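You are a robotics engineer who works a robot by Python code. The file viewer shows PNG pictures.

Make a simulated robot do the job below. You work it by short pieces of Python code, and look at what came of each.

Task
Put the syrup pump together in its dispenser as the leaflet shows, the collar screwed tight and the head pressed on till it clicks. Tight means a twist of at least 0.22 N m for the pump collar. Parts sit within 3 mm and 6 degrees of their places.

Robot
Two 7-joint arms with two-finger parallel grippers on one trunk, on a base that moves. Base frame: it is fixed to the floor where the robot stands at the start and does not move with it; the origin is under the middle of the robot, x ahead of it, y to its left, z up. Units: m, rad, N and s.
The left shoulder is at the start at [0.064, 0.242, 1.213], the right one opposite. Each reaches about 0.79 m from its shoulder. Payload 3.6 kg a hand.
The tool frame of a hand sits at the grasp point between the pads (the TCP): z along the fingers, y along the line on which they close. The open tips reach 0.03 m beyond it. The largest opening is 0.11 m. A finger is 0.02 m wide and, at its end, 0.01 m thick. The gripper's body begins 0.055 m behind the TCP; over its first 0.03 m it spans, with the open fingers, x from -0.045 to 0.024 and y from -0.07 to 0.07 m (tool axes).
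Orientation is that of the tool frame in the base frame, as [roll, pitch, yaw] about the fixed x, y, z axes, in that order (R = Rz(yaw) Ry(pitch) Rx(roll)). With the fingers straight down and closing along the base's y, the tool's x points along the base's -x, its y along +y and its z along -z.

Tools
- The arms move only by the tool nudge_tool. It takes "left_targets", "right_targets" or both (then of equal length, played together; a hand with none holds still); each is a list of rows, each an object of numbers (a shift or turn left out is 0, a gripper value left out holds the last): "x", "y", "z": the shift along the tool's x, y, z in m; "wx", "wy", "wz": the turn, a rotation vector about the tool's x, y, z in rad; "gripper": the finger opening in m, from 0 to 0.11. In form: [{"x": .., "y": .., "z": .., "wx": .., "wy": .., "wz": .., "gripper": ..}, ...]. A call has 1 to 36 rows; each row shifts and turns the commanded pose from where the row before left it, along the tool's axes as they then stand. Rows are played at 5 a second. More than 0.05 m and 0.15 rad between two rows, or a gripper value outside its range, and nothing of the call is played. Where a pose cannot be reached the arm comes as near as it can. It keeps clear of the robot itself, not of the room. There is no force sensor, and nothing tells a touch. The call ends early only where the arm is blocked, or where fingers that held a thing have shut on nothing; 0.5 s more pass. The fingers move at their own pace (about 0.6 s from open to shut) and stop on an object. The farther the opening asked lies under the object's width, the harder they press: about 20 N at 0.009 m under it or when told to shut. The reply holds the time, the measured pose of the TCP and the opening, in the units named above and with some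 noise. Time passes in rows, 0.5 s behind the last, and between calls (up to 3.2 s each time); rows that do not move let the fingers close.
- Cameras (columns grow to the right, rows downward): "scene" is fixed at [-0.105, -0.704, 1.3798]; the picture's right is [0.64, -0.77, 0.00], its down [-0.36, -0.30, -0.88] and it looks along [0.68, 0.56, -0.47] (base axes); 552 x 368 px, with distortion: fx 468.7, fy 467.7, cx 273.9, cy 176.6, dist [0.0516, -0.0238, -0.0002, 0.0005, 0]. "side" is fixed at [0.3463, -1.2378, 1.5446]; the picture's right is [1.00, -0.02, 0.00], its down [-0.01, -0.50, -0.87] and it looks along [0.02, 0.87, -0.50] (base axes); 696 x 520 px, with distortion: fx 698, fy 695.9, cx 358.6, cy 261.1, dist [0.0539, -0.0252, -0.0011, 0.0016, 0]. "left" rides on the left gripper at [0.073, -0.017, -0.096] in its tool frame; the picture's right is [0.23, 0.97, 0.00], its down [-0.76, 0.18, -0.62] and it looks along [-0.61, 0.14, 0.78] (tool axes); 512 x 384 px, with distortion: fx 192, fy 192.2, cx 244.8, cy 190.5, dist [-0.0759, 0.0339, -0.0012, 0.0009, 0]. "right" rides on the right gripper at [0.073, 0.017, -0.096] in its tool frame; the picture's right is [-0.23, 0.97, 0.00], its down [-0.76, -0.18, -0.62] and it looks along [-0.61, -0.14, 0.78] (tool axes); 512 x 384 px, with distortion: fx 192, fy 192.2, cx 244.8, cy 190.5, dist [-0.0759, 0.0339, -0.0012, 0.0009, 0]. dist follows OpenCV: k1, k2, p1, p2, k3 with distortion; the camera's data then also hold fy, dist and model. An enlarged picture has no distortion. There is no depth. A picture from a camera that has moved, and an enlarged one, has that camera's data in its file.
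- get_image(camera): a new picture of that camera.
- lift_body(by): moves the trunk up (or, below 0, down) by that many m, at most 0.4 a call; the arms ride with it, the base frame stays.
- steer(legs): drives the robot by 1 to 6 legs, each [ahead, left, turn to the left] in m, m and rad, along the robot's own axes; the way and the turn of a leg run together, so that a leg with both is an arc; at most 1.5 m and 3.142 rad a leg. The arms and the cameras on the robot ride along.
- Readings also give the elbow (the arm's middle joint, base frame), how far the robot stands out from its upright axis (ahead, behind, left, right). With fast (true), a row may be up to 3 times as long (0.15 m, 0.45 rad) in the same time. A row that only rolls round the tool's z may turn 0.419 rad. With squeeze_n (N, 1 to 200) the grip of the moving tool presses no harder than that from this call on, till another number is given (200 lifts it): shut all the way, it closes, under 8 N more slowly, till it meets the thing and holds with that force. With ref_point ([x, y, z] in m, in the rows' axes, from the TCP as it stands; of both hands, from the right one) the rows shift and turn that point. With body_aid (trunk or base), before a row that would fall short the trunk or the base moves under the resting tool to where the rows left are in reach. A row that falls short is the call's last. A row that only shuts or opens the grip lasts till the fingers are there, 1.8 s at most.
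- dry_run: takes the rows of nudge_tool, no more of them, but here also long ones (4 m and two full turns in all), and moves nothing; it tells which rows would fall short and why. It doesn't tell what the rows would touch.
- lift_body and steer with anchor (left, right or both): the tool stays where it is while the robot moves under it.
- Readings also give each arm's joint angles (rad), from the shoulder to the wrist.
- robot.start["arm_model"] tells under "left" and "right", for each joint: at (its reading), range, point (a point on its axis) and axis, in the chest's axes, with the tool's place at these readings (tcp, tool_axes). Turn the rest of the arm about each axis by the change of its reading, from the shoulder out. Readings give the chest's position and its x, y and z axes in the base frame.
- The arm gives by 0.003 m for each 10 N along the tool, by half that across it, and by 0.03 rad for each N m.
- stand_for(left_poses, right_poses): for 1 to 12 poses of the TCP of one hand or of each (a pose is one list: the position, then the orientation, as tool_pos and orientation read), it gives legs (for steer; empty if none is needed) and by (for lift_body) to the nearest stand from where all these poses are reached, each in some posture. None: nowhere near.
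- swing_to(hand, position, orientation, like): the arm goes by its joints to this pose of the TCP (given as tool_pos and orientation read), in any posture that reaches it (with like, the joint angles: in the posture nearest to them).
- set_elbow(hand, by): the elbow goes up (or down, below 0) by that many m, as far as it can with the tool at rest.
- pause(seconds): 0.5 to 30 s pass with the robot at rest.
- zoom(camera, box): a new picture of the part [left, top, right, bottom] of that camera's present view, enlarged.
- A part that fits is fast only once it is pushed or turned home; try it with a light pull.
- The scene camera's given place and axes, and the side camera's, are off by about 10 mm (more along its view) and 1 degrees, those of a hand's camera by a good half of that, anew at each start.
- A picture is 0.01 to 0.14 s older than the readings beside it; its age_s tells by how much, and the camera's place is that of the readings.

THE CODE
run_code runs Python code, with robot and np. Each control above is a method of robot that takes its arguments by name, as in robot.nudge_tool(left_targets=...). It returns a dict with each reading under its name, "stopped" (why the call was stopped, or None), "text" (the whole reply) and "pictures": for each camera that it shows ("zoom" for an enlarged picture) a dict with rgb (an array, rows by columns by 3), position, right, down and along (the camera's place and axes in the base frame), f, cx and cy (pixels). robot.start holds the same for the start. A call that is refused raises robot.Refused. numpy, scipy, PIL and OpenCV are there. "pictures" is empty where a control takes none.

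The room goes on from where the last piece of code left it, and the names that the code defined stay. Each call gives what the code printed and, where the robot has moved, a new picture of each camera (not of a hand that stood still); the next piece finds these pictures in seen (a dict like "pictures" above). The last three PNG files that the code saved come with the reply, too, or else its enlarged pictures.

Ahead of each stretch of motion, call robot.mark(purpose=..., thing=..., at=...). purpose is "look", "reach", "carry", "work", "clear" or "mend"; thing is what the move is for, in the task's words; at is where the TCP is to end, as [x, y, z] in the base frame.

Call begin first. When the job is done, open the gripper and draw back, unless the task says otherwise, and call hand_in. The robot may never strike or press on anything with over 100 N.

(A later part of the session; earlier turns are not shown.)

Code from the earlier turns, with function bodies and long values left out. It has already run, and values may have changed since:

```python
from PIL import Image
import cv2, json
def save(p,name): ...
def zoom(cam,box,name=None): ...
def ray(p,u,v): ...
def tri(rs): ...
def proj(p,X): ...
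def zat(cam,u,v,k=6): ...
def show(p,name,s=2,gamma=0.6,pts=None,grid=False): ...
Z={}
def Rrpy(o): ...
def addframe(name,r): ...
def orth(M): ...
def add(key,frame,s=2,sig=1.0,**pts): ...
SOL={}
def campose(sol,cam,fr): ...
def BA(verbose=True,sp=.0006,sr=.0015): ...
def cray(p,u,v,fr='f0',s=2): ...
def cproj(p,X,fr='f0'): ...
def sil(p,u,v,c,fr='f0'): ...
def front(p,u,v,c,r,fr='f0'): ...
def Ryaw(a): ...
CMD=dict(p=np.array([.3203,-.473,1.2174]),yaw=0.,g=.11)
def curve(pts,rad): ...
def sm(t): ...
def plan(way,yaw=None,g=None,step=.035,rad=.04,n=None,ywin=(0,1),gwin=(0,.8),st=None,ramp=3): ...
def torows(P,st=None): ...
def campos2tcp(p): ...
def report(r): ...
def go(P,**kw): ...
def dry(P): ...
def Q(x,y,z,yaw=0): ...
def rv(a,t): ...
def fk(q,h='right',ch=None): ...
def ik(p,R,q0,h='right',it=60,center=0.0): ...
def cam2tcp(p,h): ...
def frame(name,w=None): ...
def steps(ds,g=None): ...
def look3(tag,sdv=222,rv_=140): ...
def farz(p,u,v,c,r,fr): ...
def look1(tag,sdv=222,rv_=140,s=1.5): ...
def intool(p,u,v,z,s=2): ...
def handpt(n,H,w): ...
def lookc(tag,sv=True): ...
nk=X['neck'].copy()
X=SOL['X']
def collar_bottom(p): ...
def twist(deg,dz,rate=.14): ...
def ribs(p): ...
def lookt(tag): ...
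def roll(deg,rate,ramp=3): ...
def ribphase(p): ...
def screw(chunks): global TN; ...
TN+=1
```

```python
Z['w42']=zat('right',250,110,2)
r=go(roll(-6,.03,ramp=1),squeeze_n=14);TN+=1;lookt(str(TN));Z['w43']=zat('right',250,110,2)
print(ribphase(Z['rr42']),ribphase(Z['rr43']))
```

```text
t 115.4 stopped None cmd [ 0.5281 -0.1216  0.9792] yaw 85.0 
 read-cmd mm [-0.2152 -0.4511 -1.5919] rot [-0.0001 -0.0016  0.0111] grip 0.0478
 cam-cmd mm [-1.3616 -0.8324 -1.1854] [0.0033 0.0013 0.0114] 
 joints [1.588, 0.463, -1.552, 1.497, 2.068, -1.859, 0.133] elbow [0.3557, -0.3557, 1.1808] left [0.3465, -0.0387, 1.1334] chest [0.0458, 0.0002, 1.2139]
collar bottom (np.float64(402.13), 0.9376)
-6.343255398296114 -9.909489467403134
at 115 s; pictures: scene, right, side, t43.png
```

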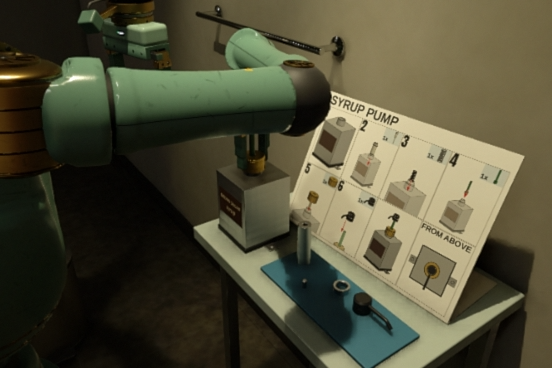

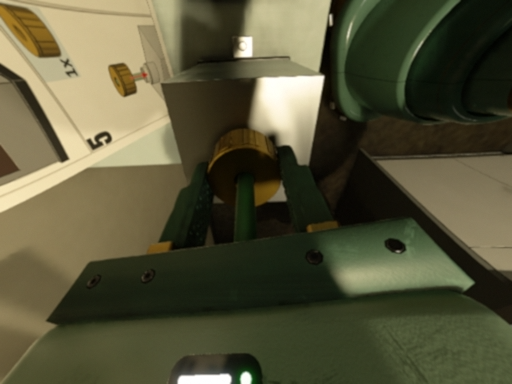

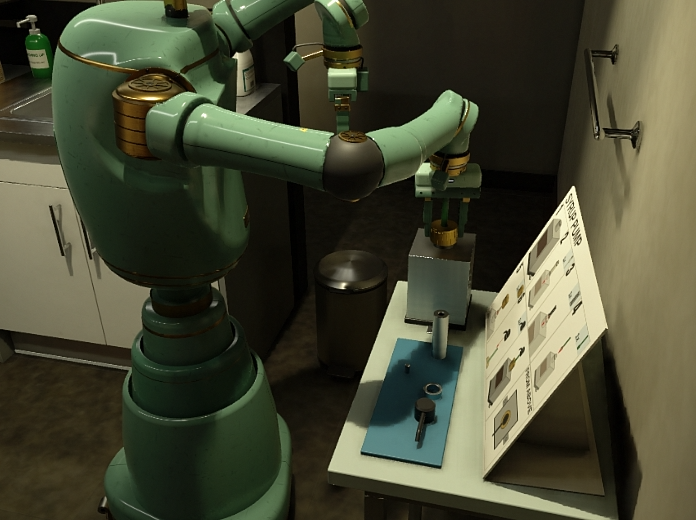

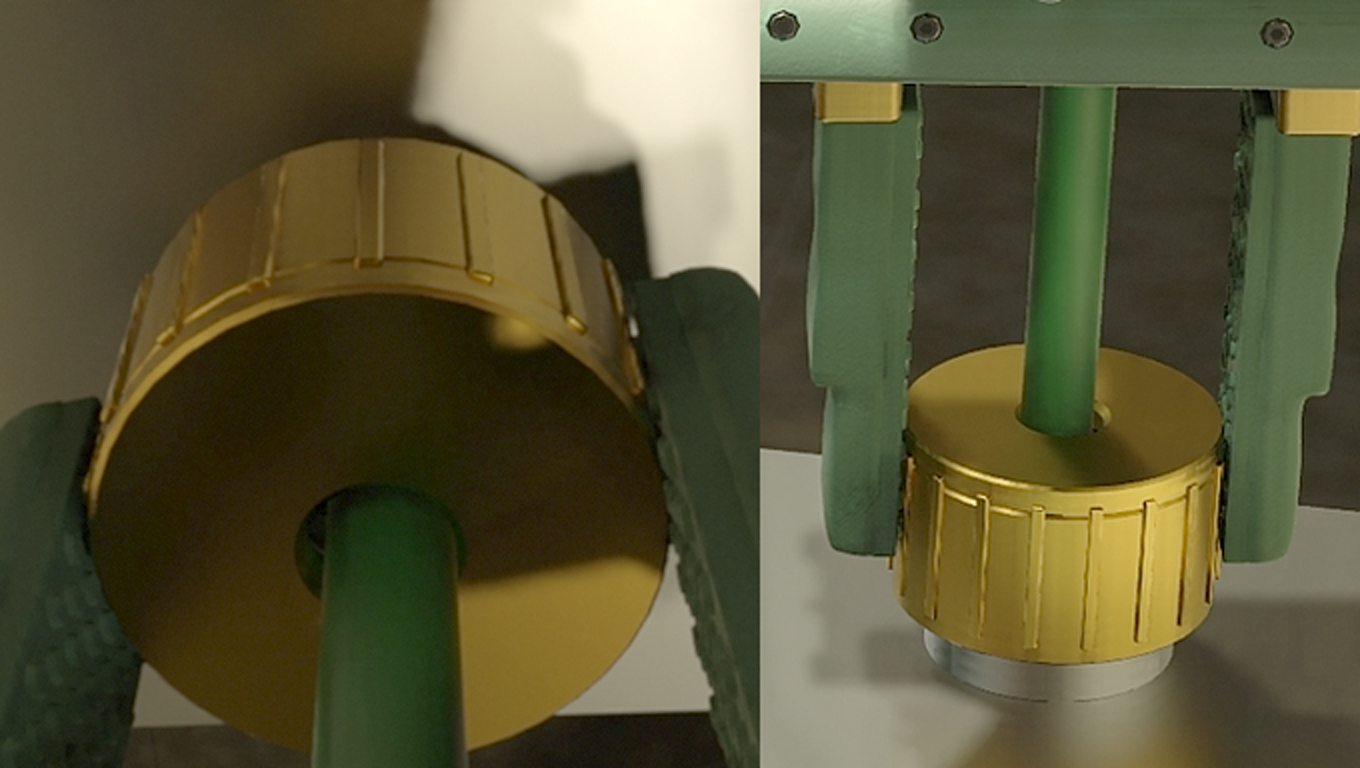

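```python
robot.mark(purpose='clear',thing='pump collar',at=CMD['p'].tolist())
a0=robot.get_image(camera='right')['pictures']['right']
r=go([dict(p=CMD['p'],yaw=CMD['yaw'],g=.064)]);TN+=1;lookt(str(TN));Z['w44']=zat('right',250,110,2)
a1=robot.get_image(camera='right')['pictures']['right']
show(Z['w43'],'z1.png');show(Z['w44'],'z2.png');
```

```text
t 115.9 stopped None cmd [ 0.5281 -0.1216  0.9792] yaw 85.0 
 read-cmd mm [ 0.4848 -0.2511 -2.0919] rot [0.0031 0.0013 0.0021] grip 0.0639
 cam-cmd mm [-0.5337  0.3658 -1.8131] [ 0.0011 -0.0001  0.0032] 
 joints [1.59, 0.461, -1.552, 1.492, 2.07, -1.859, 0.138] elbow [0.3555, -0.3551, 1.1813] left [0.3465, -0.0385, 1.1334] chest [0.0457, 0.0003, 1.2139]
collar bottom (np.float64(402.2), 0.9375)
at 116 s; pictures: scene, right, side, t44.png, z1.png, z2.png
```

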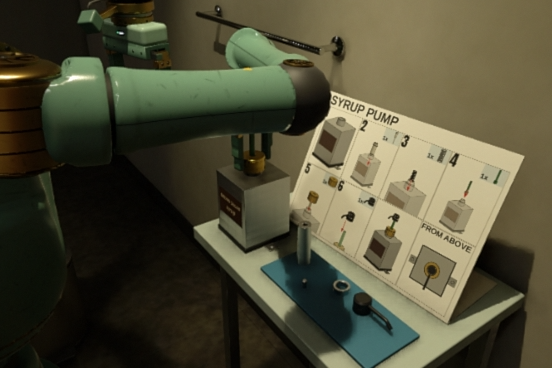

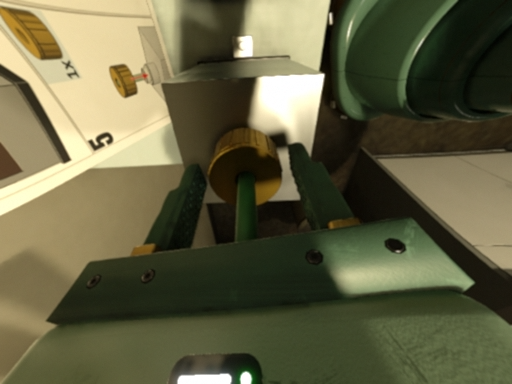

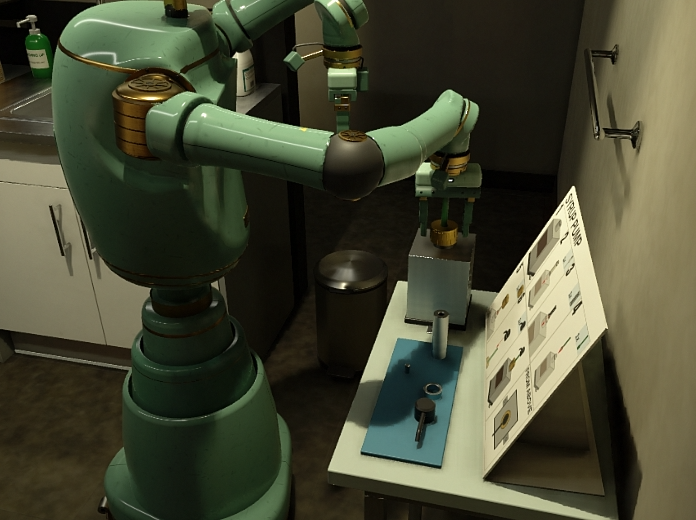

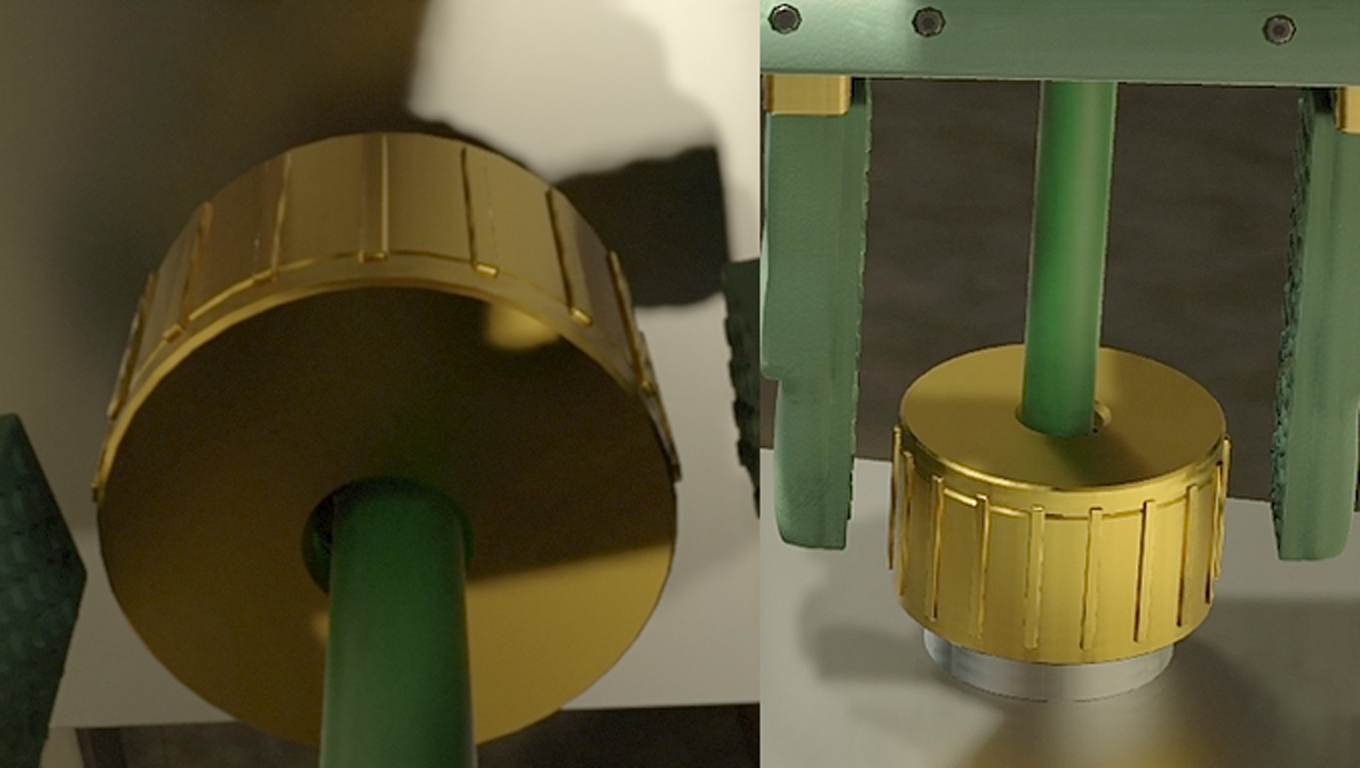

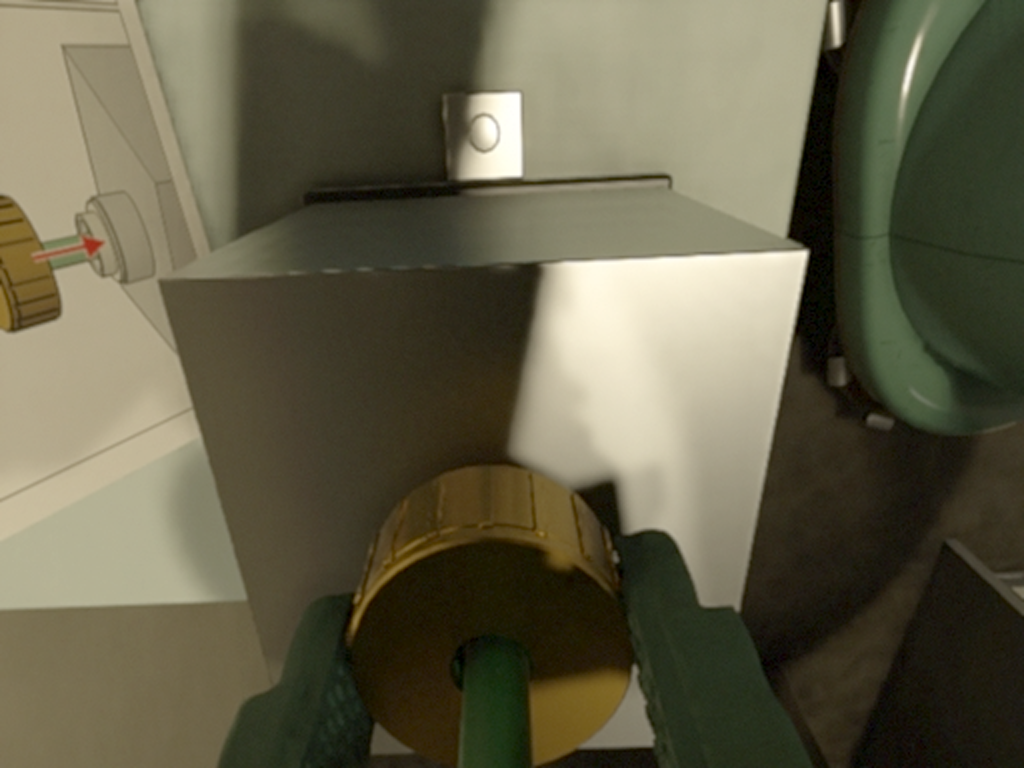

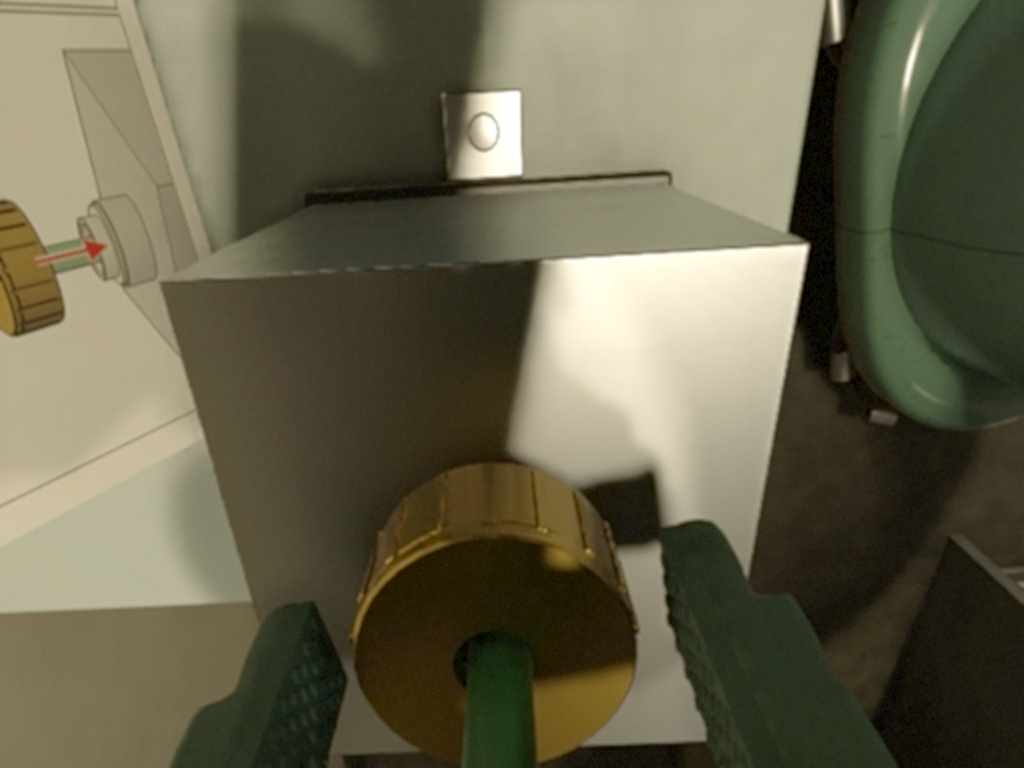

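```python
hd=X['head'].copy()
def atz(p,u,v,z,fr,s=2):
    o,d=cray(p,u,v,fr,s);return o+d*(z-o[2])/d[2]
bend,err=tri([cray(Z['sc_mat'],845,500),cray(Z['sd_mat'],748,735),cray(Z['r19b'],865,152,'f19'),cray(Z['r13b'],330,616,'f13')]);print(bend,err)
for k,f,a,b_ in(('r19b','f19',(575,259),(800,178)),('r13b','f13',(510,627),(350,617)),('sd_mat','f0',(778,610),(752,715))):
    A_=atz(Z[k],*a,bend[2],f);B_=atz(Z[k],*b_,bend[2],f);print(k,np.degrees(np.arctan2(*(B_-A_)[1::-1])),np.degrees(np.arctan2(*(B_-hd)[1::-1])))
print('seam z',front(Z['sd19'],1010,937,hd,.0158),'bottom',front(Z['sd19'],1005,999,hd,.0158),'top',hd[2])
sa=np.arctan2(*(bend-hd)[1::-1]);yh=sa+np.pi;print('spout',np.degrees(sa),'yaw',np.degrees(yh));assert 65<np.degrees(yh)<85
p0=CMD['p'].copy();tg=np.array([hd[0]+.0003,hd[1]+.0008,hd[2]+.05])
P=plan([[p0[0],p0[1],1.11],[tg[0],tg[1],.99],tg],yaw=yh,g=.056,rad=[.04,.08],step=.034,ramp=5,ywin=(.2,.8),gwin=(.4,.8))
print(len(P),dry(P+[Q(tg[0],tg[1],.822,np.degrees(yh)),Q(tg[0],tg[1],1.0,60),Q(nk[0],nk[1],1.09,-15),Q(nk[0],nk[1],1.04,-15)]))
robot.mark(purpose='reach',thing='pump head',at=[float(hd[0]),float(hd[1]),float(hd[2]+.008)])
r=go(P);frame('f45')
Z['r45']=zat('right',246,115,2.6);show(Z['r45'],'z1.png',gamma=.45)
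Z['sd45']=zat('side',425,385,5);show(Z['sd45'],'z2.png')
```

```text
[ 0.4522 -0.4806  0.8081] [1.0, 0.4, 1.5, 0.9]
r19b -106.04848968287415 -105.47563440896444
r13b -106.75172659122987 -105.51035739846799
sd_mat -105.36921539565074 -105.33650813954674
seam z 0.8008 bottom 0.788 top 0.8152674912046102
spout -105.3707944723613 yaw 74.6292055276387
22 every row is in reach
t 120.7 stopped None cmd [ 0.467  -0.4272  0.8653] yaw 74.63 
 read-cmd mm [ 0.3157  0.6537 -3.1675] rot [-0.0019  0.0043  0.0031] grip 0.0561
 cam-cmd mm [ 0.5103  0.2217 -1.5161] [-0.002   0.0032  0.0051] 
 joints [1.265, 1.136, -1.494, 1.541, 1.827, -1.492, -0.447] elbow [0.21, -0.5119, 1.1487] left [0.3463, -0.0387, 1.1335] chest [0.0456, 0.0001, 1.2139]
at 121 s; pictures: scene, right, side, z1.png, z2.png
```

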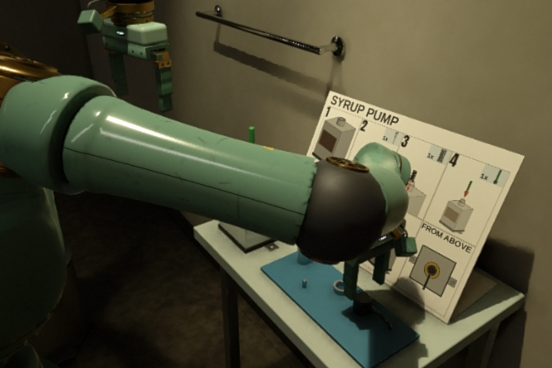

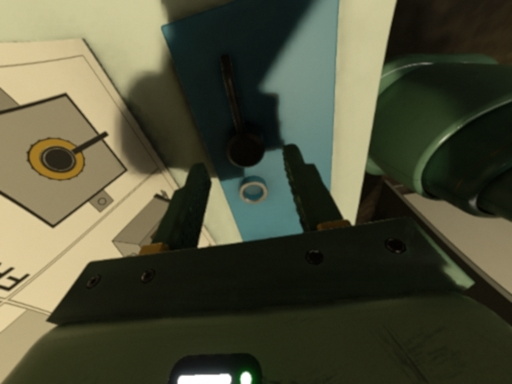

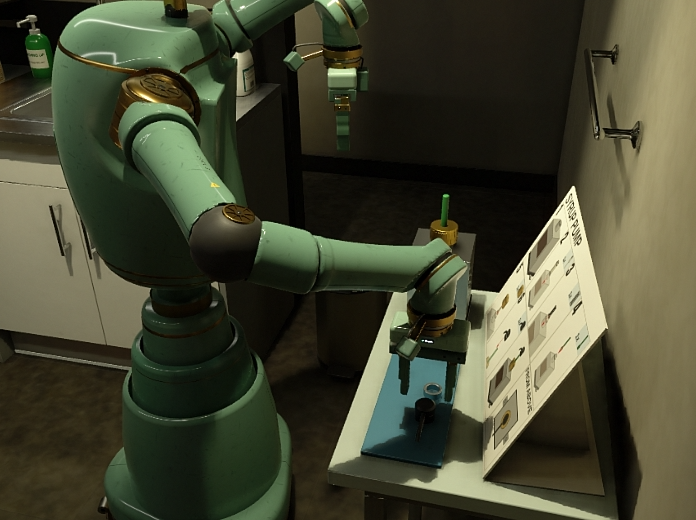

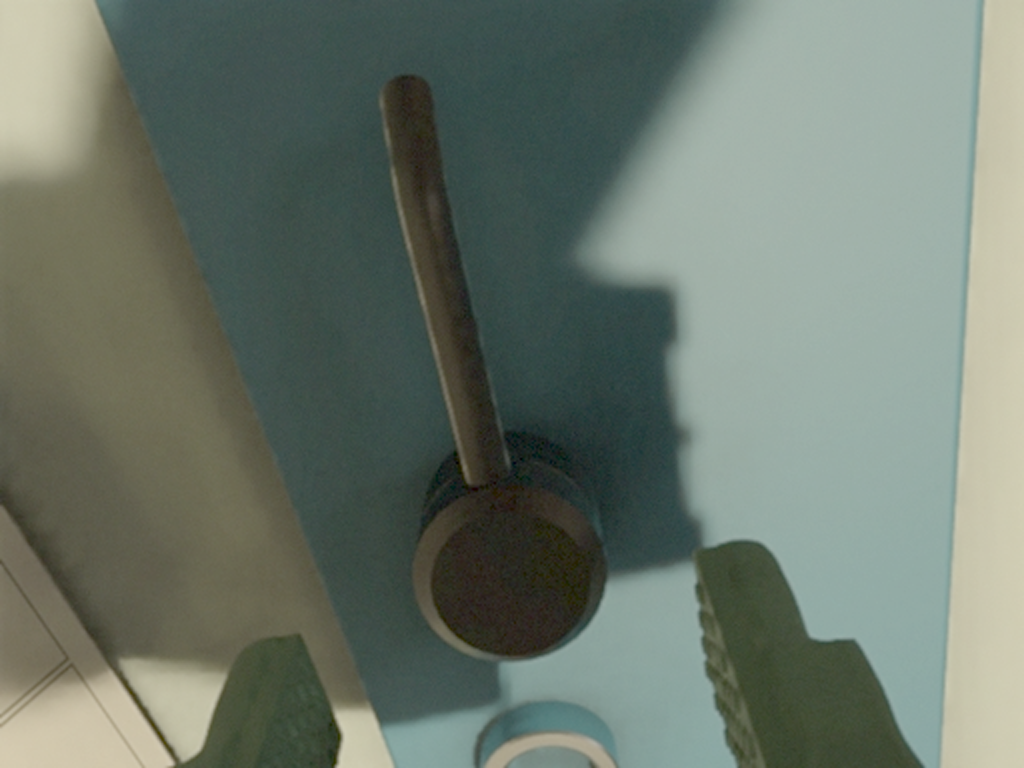

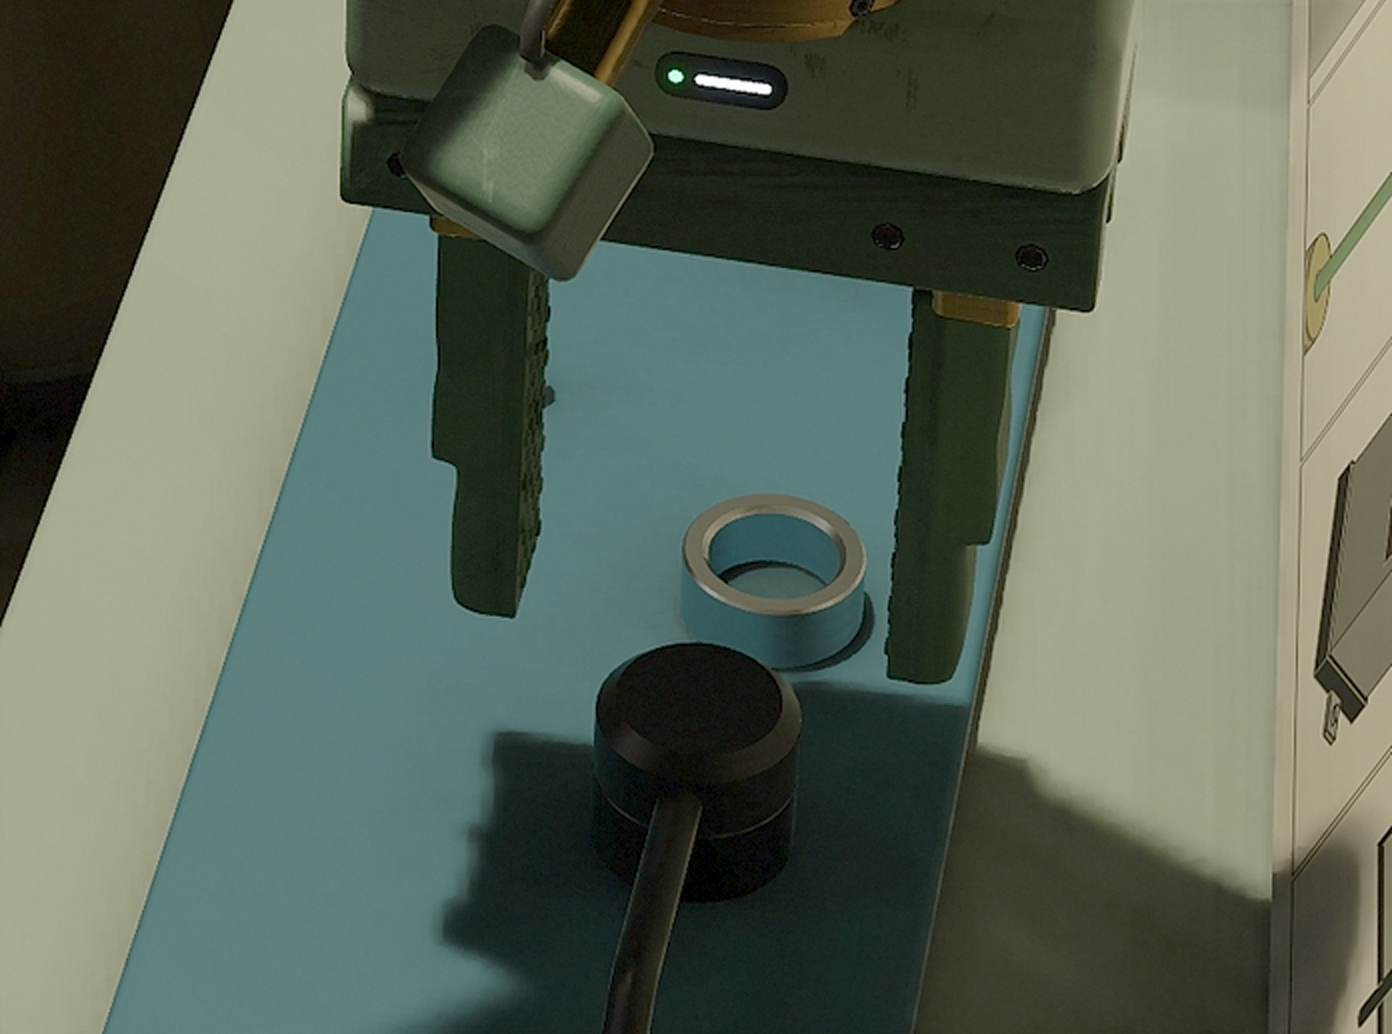

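```python
Z['sd45n']=zat('side',443,222,6);Z['sc45n']=zat('scene',252,145,6);Z['l45n']=zat('left',180,196,6)
im=np.hstack([show(Z['sc45n'],None,s=1)[:372,176:376],show(Z['sd45n'],None,s=1,gamma=.7)[60:432,250:450],show(Z['l45n'],None,s=1)[:372,170:370]])
Image.fromarray(cv2.resize(im,None,fx=2,fy=2,interpolation=cv2.INTER_CUBIC)).save('z3.png')
add('r45','f45',head=(510,587,1.5));add('sd45','f45',head=(698,695),R_s3=(888,236),R_s4=(1032,257),R_ppp=(516,617,2),R_ppm=(888,679,2))
BA(False,sp=.0009,sr=.001);X=SOL['X']
t,R=SOL['hand'][('f45','right')];d=X['head']+[0,0,.008]-t;print(t-CMD['p'],d);assert np.abs(d[:2]).max()<.004
r=go(plan([CMD['p']+d],g=.046,step=.011,ramp=2,gwin=(.3,1)));frame('f46')
Z['r46']=zat('right',246,165,4);show(Z['r46'],'z1.png',gamma=.4)
Z['sd46']=zat('side',425,385,5);show(Z['sd46'],'z2.png',gamma=.45)
```

```text
rms 0.4865351249690293
  out sc_mat M2 [-3.7903 -2.9823]
[ 0.001   0.     -0.0023] [-0.0013 -0.0008 -0.0392]
t 122.3 stopped None cmd [ 0.4657 -0.4279  0.826 ] yaw 74.63 
 read-cmd mm [-0.2876  0.3289 -1.4364] rot [0.0009 0.0035 0.0041] grip 0.0455
 cam-cmd mm [ 0.0126 -0.7456 -1.1315] [0.0025 0.0017 0.0057] 
 joints [1.187, 1.098, -1.497, 1.471, 1.766, -1.386, -0.508] elbow [0.2109, -0.5059, 1.1322] left [0.3464, -0.0386, 1.1335] chest [0.0456, 0.0002, 1.2139]
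at 122 s; pictures: scene, right, side, z3.png, z1.png, z2.png
```

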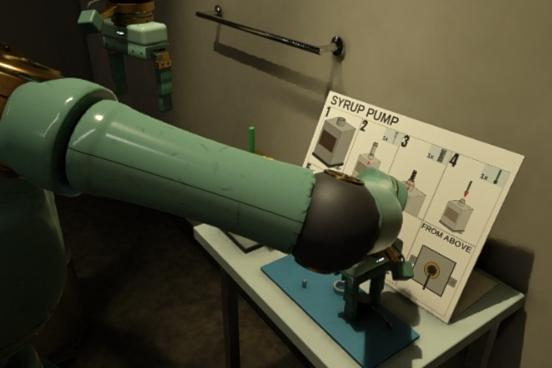

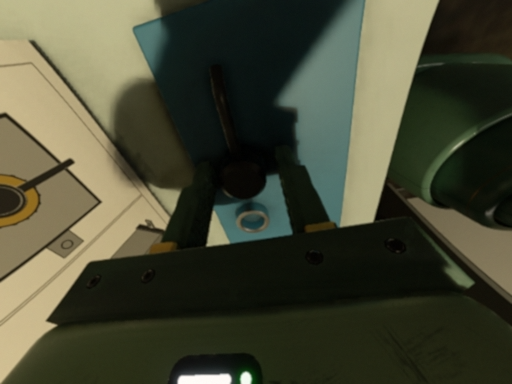

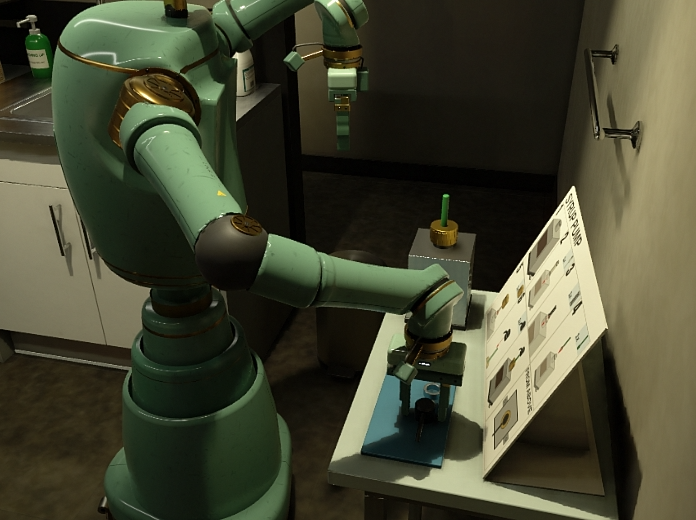

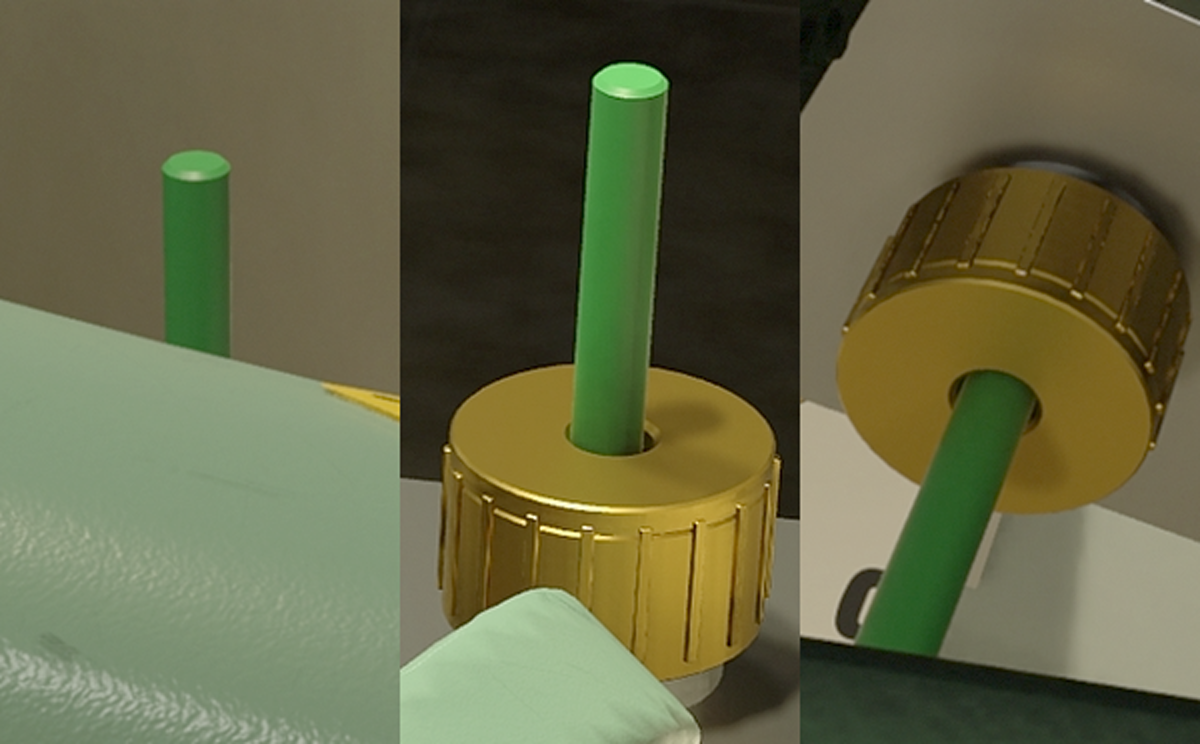

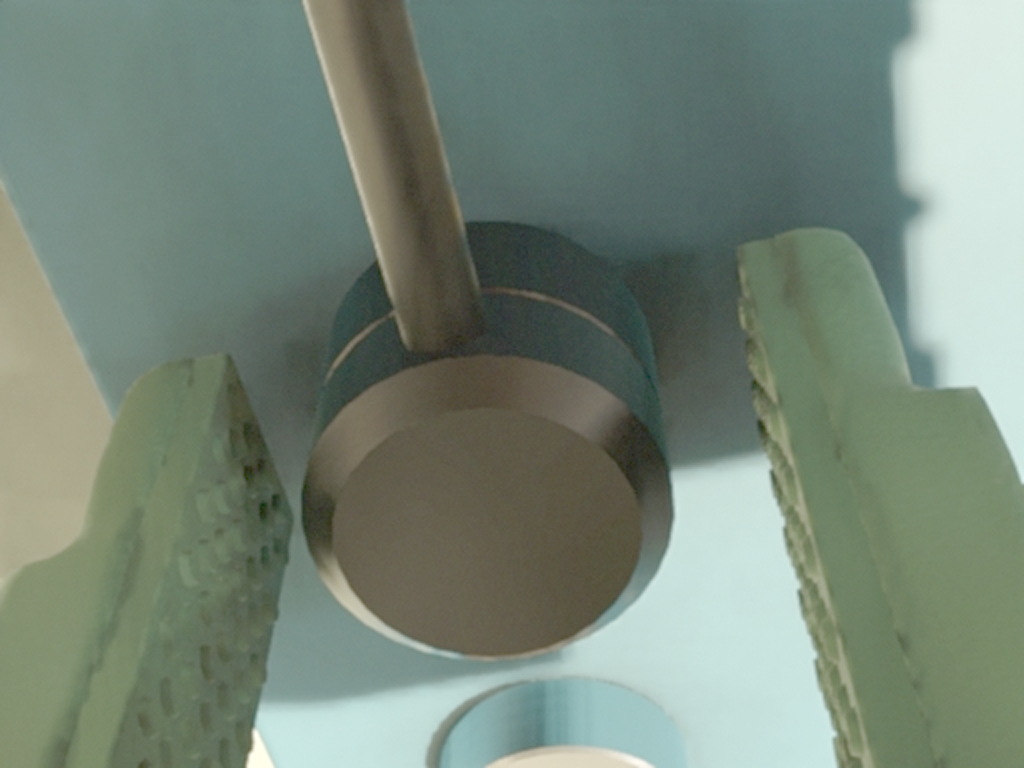

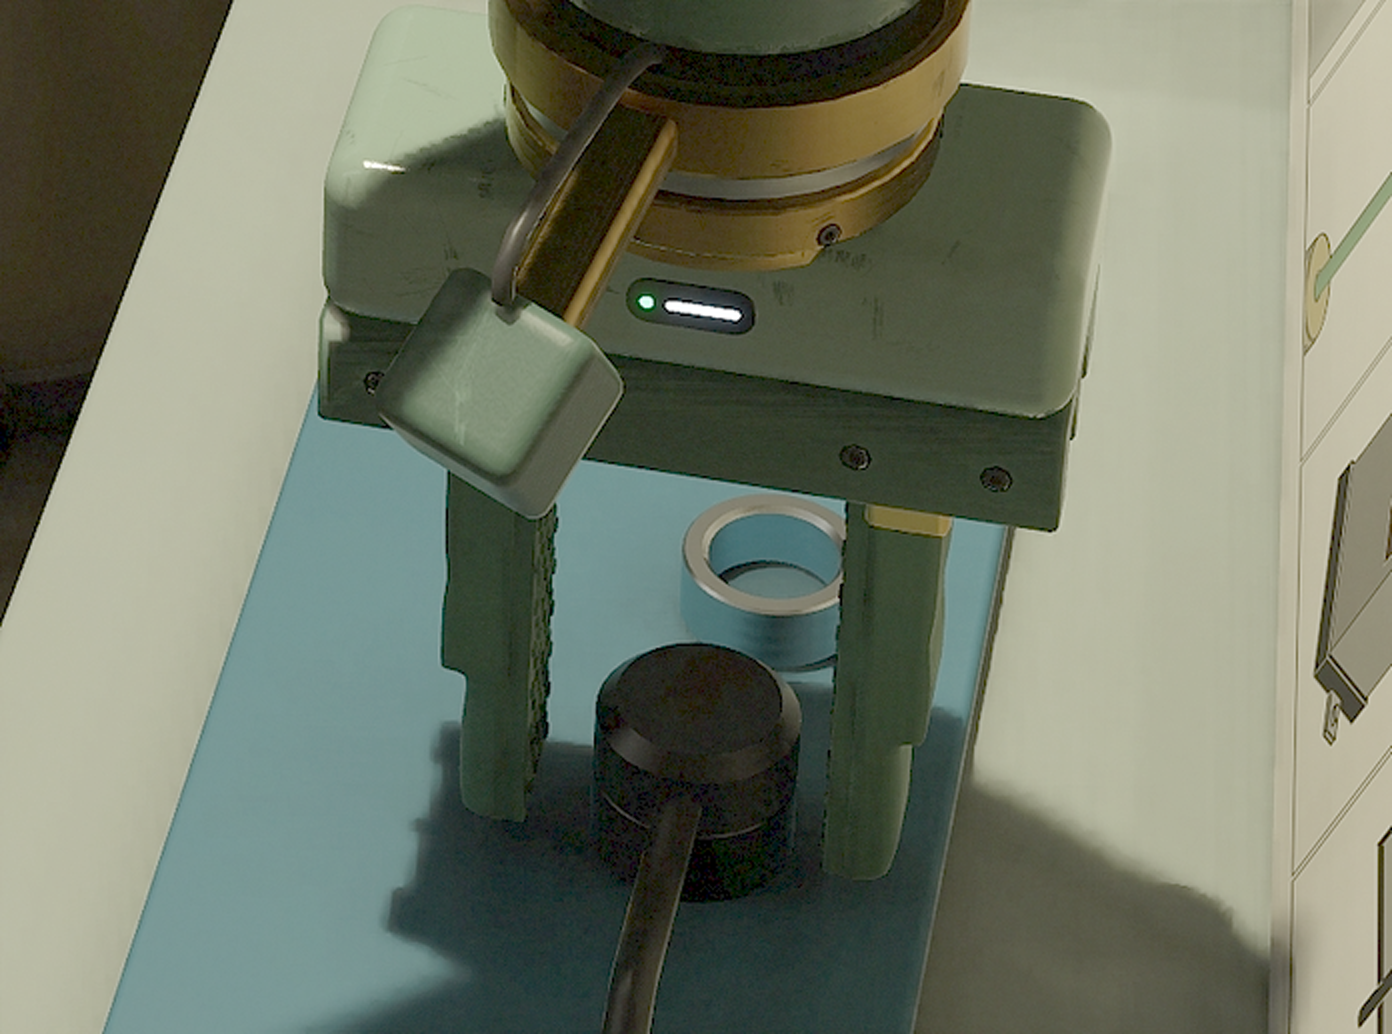

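```python
add('sc45n','f45',stem2=(196+352,161));add('sd45n','f45',stem2=(630.5+100,76+120))
add('r46','f46',head=(487,535,1.5));add('sd46','f46',R_s3=(856,457),R_s4=(996,479),R_ppp=(526,821,2),R_ppm=(826,874,2))
BA(False,sp=.0009,sr=.001);X=SOL['X'];print('stem',X['stem2'],X['neck'])
t,R=SOL['hand'][('f46','right')];d=X['head']-t;print(t-CMD['p'],d);assert np.abs(d[:2]).max()<.003
p=CMD['p']+[.8*d[0],.8*d[1],0]
r=go([dict(p=p,yaw=yh,g=.04),dict(p=p,yaw=yh,g=0.)],squeeze_n=40);frame('f47')
Z['r47']=zat('right',246,135,2.6);show(Z['r47'],'z1.png',gamma=.4)
Z['sd47']=zat('side',425,385,5);show(Z['sd47'],'z2.png',gamma=.45)
```

```text
rms 0.48594772342081205
  out sc_mat M2 [-3.7955 -3.0143]
stem [ 0.5267 -0.1224  1.0273] [ 0.5274 -0.1223  0.9493]
[-0.0003 -0.0005 -0.0023] [ 0.0013  0.0004 -0.008 ]
t 123.0 stopped None cmd [ 0.4667 -0.4276  0.826 ] yaw 74.63 
 read-cmd mm [-0.95   -2.0525 -0.5364] rot [0.0019 0.0032 0.0041] grip 0.0313
 cam-cmd mm [-0.5447 -0.6045 -1.9815] [0.004  0.0032 0.005 ] 
 joints [1.187, 1.094, -1.497, 1.466, 1.768, -1.388, -0.51] elbow [0.2138, -0.5088, 1.1319] left [0.3462, -0.0385, 1.1335] chest [0.0454, 0.0003, 1.2139]
at 123 s; pictures: scene, right, side, z1.png, z2.png
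```

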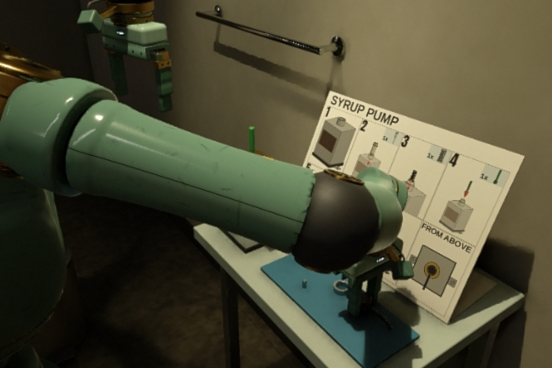

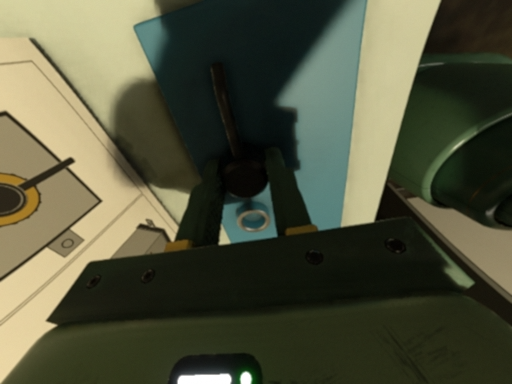

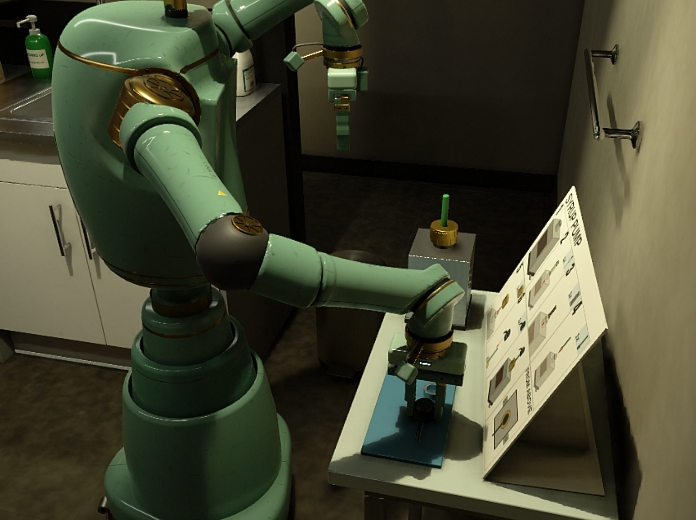

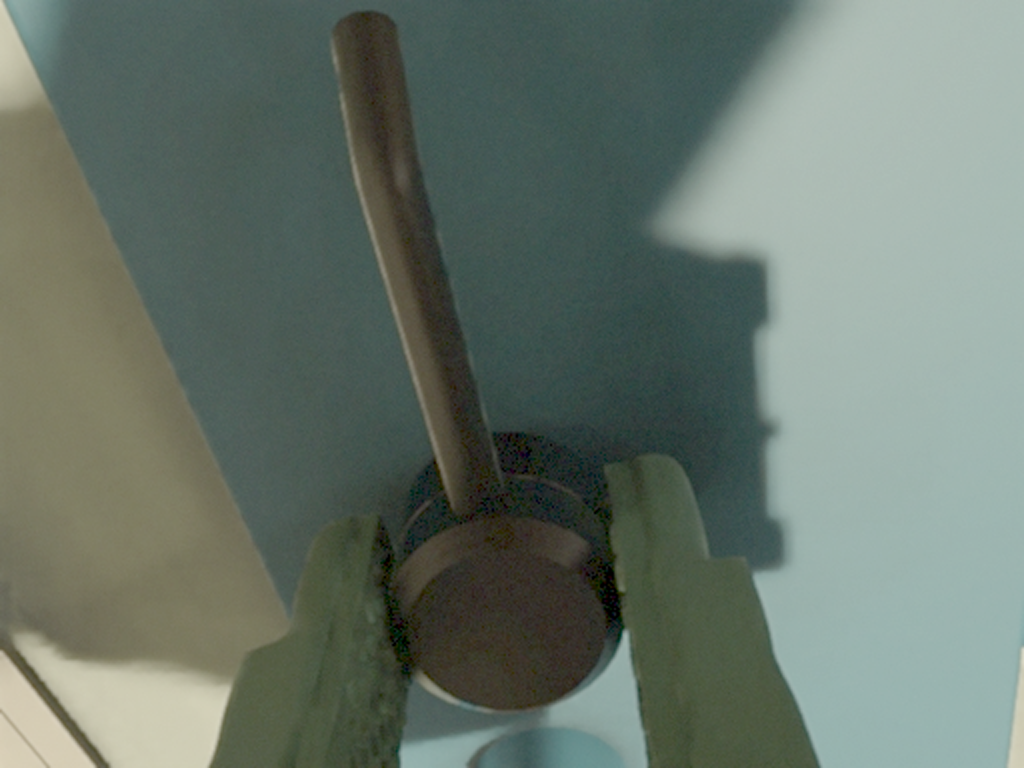

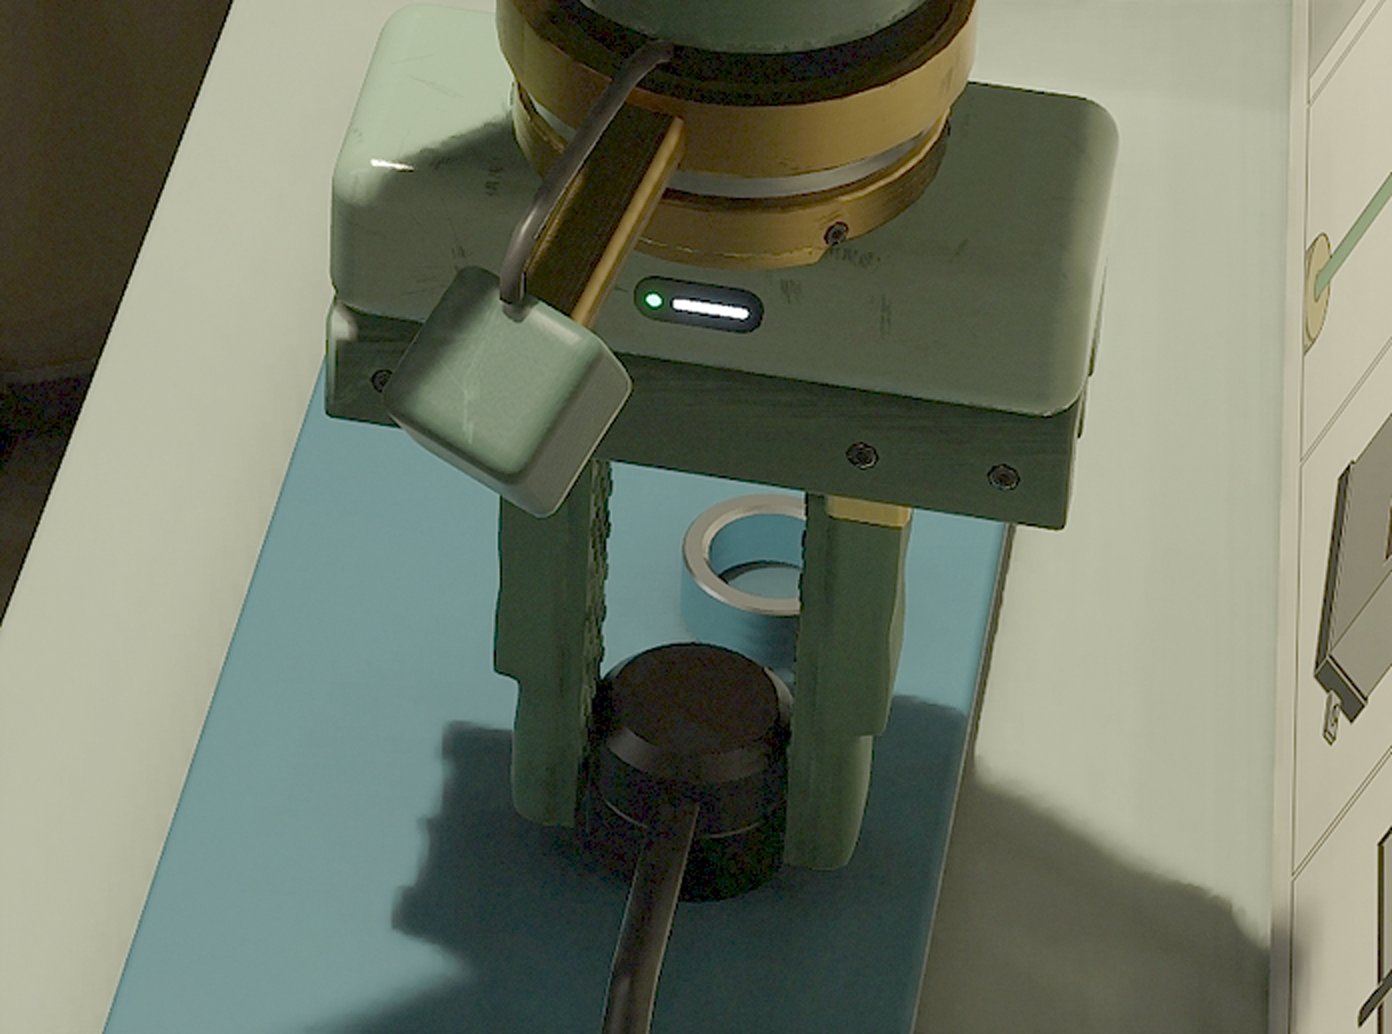

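```python
hc=intool(Z['r47'],507,630,.0082);sb=intool(Z['r47'],397,220,.0153);ang=np.arctan2(sb[1]-hc[1],sb[0]-hc[0]);print(hc,sb,np.degrees(ang))
boxyaw=np.mean([np.arctan2(*(X[a]-X[b])[1::-1]) for a,b in[('C','B'),('D','A')]]+[np.arctan2(*(X[a]-X[b])[1::-1])-np.pi/2 for a,b in[('A','B'),('D','C')]]);print(np.degrees(boxyaw))
y3=boxyaw+ang-.003;stem=X['stem2'].copy()
p0=CMD['p'].copy();tg=np.array([stem[0]+.0006,stem[1]+.0004,stem[2]+.0445])
P=plan([[p0[0],p0[1],1.02],[tg[0]-.02,tg[1]-.1,1.105],[tg[0],tg[1],1.105],tg],yaw=y3,rad=[.1,.05,.03],step=.032,ramp=6,ywin=(.12,.8))
print(len(P),dry(P))
robot.mark(purpose='carry',thing='pump head',at=[float(stem[0]),float(stem[1]),float(stem[2]+.03)])
r=go(P);frame('f48')
Z['r48']=zat('right',246,130,2.4); show(Z['r48'],'z1.png',gamma=.5)
Z['sd48']=zat('side',443,205,6); show(Z['sd48'],'z2.png',gamma=.4)
Z['sc48']=zat('scene',252,135,6); show(Z['sc48'],'z3.png',gamma=.45)
```

```text
[0.0006 0.0004 0.0082] [ 0.0498 -0.      0.0153] -0.4186483024675981
-14.849234409260658
23 every row is in reach
t 127.9 stopped None cmd [ 0.5273 -0.122   1.0718] yaw -15.44 
 read-cmd mm [ 0.1366  0.1187 -1.5063] rot [-0.0003  0.0011  0.0029] grip 0.0313
 cam-cmd mm [ 0.8124 -1.5639 -2.4582] [-0.001  -0.0017  0.002 ] 
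 joints [1.899, 0.459, -1.721, 1.499, 2.342, -1.848, 1.874] elbow [0.354, -0.3556, 1.268] left [0.3465, -0.0385, 1.1334] chest [0.0441, -0.001, 1.2154]
at 128 s; pictures: scene, right, side, z1.png, z2.png, z3.png
```

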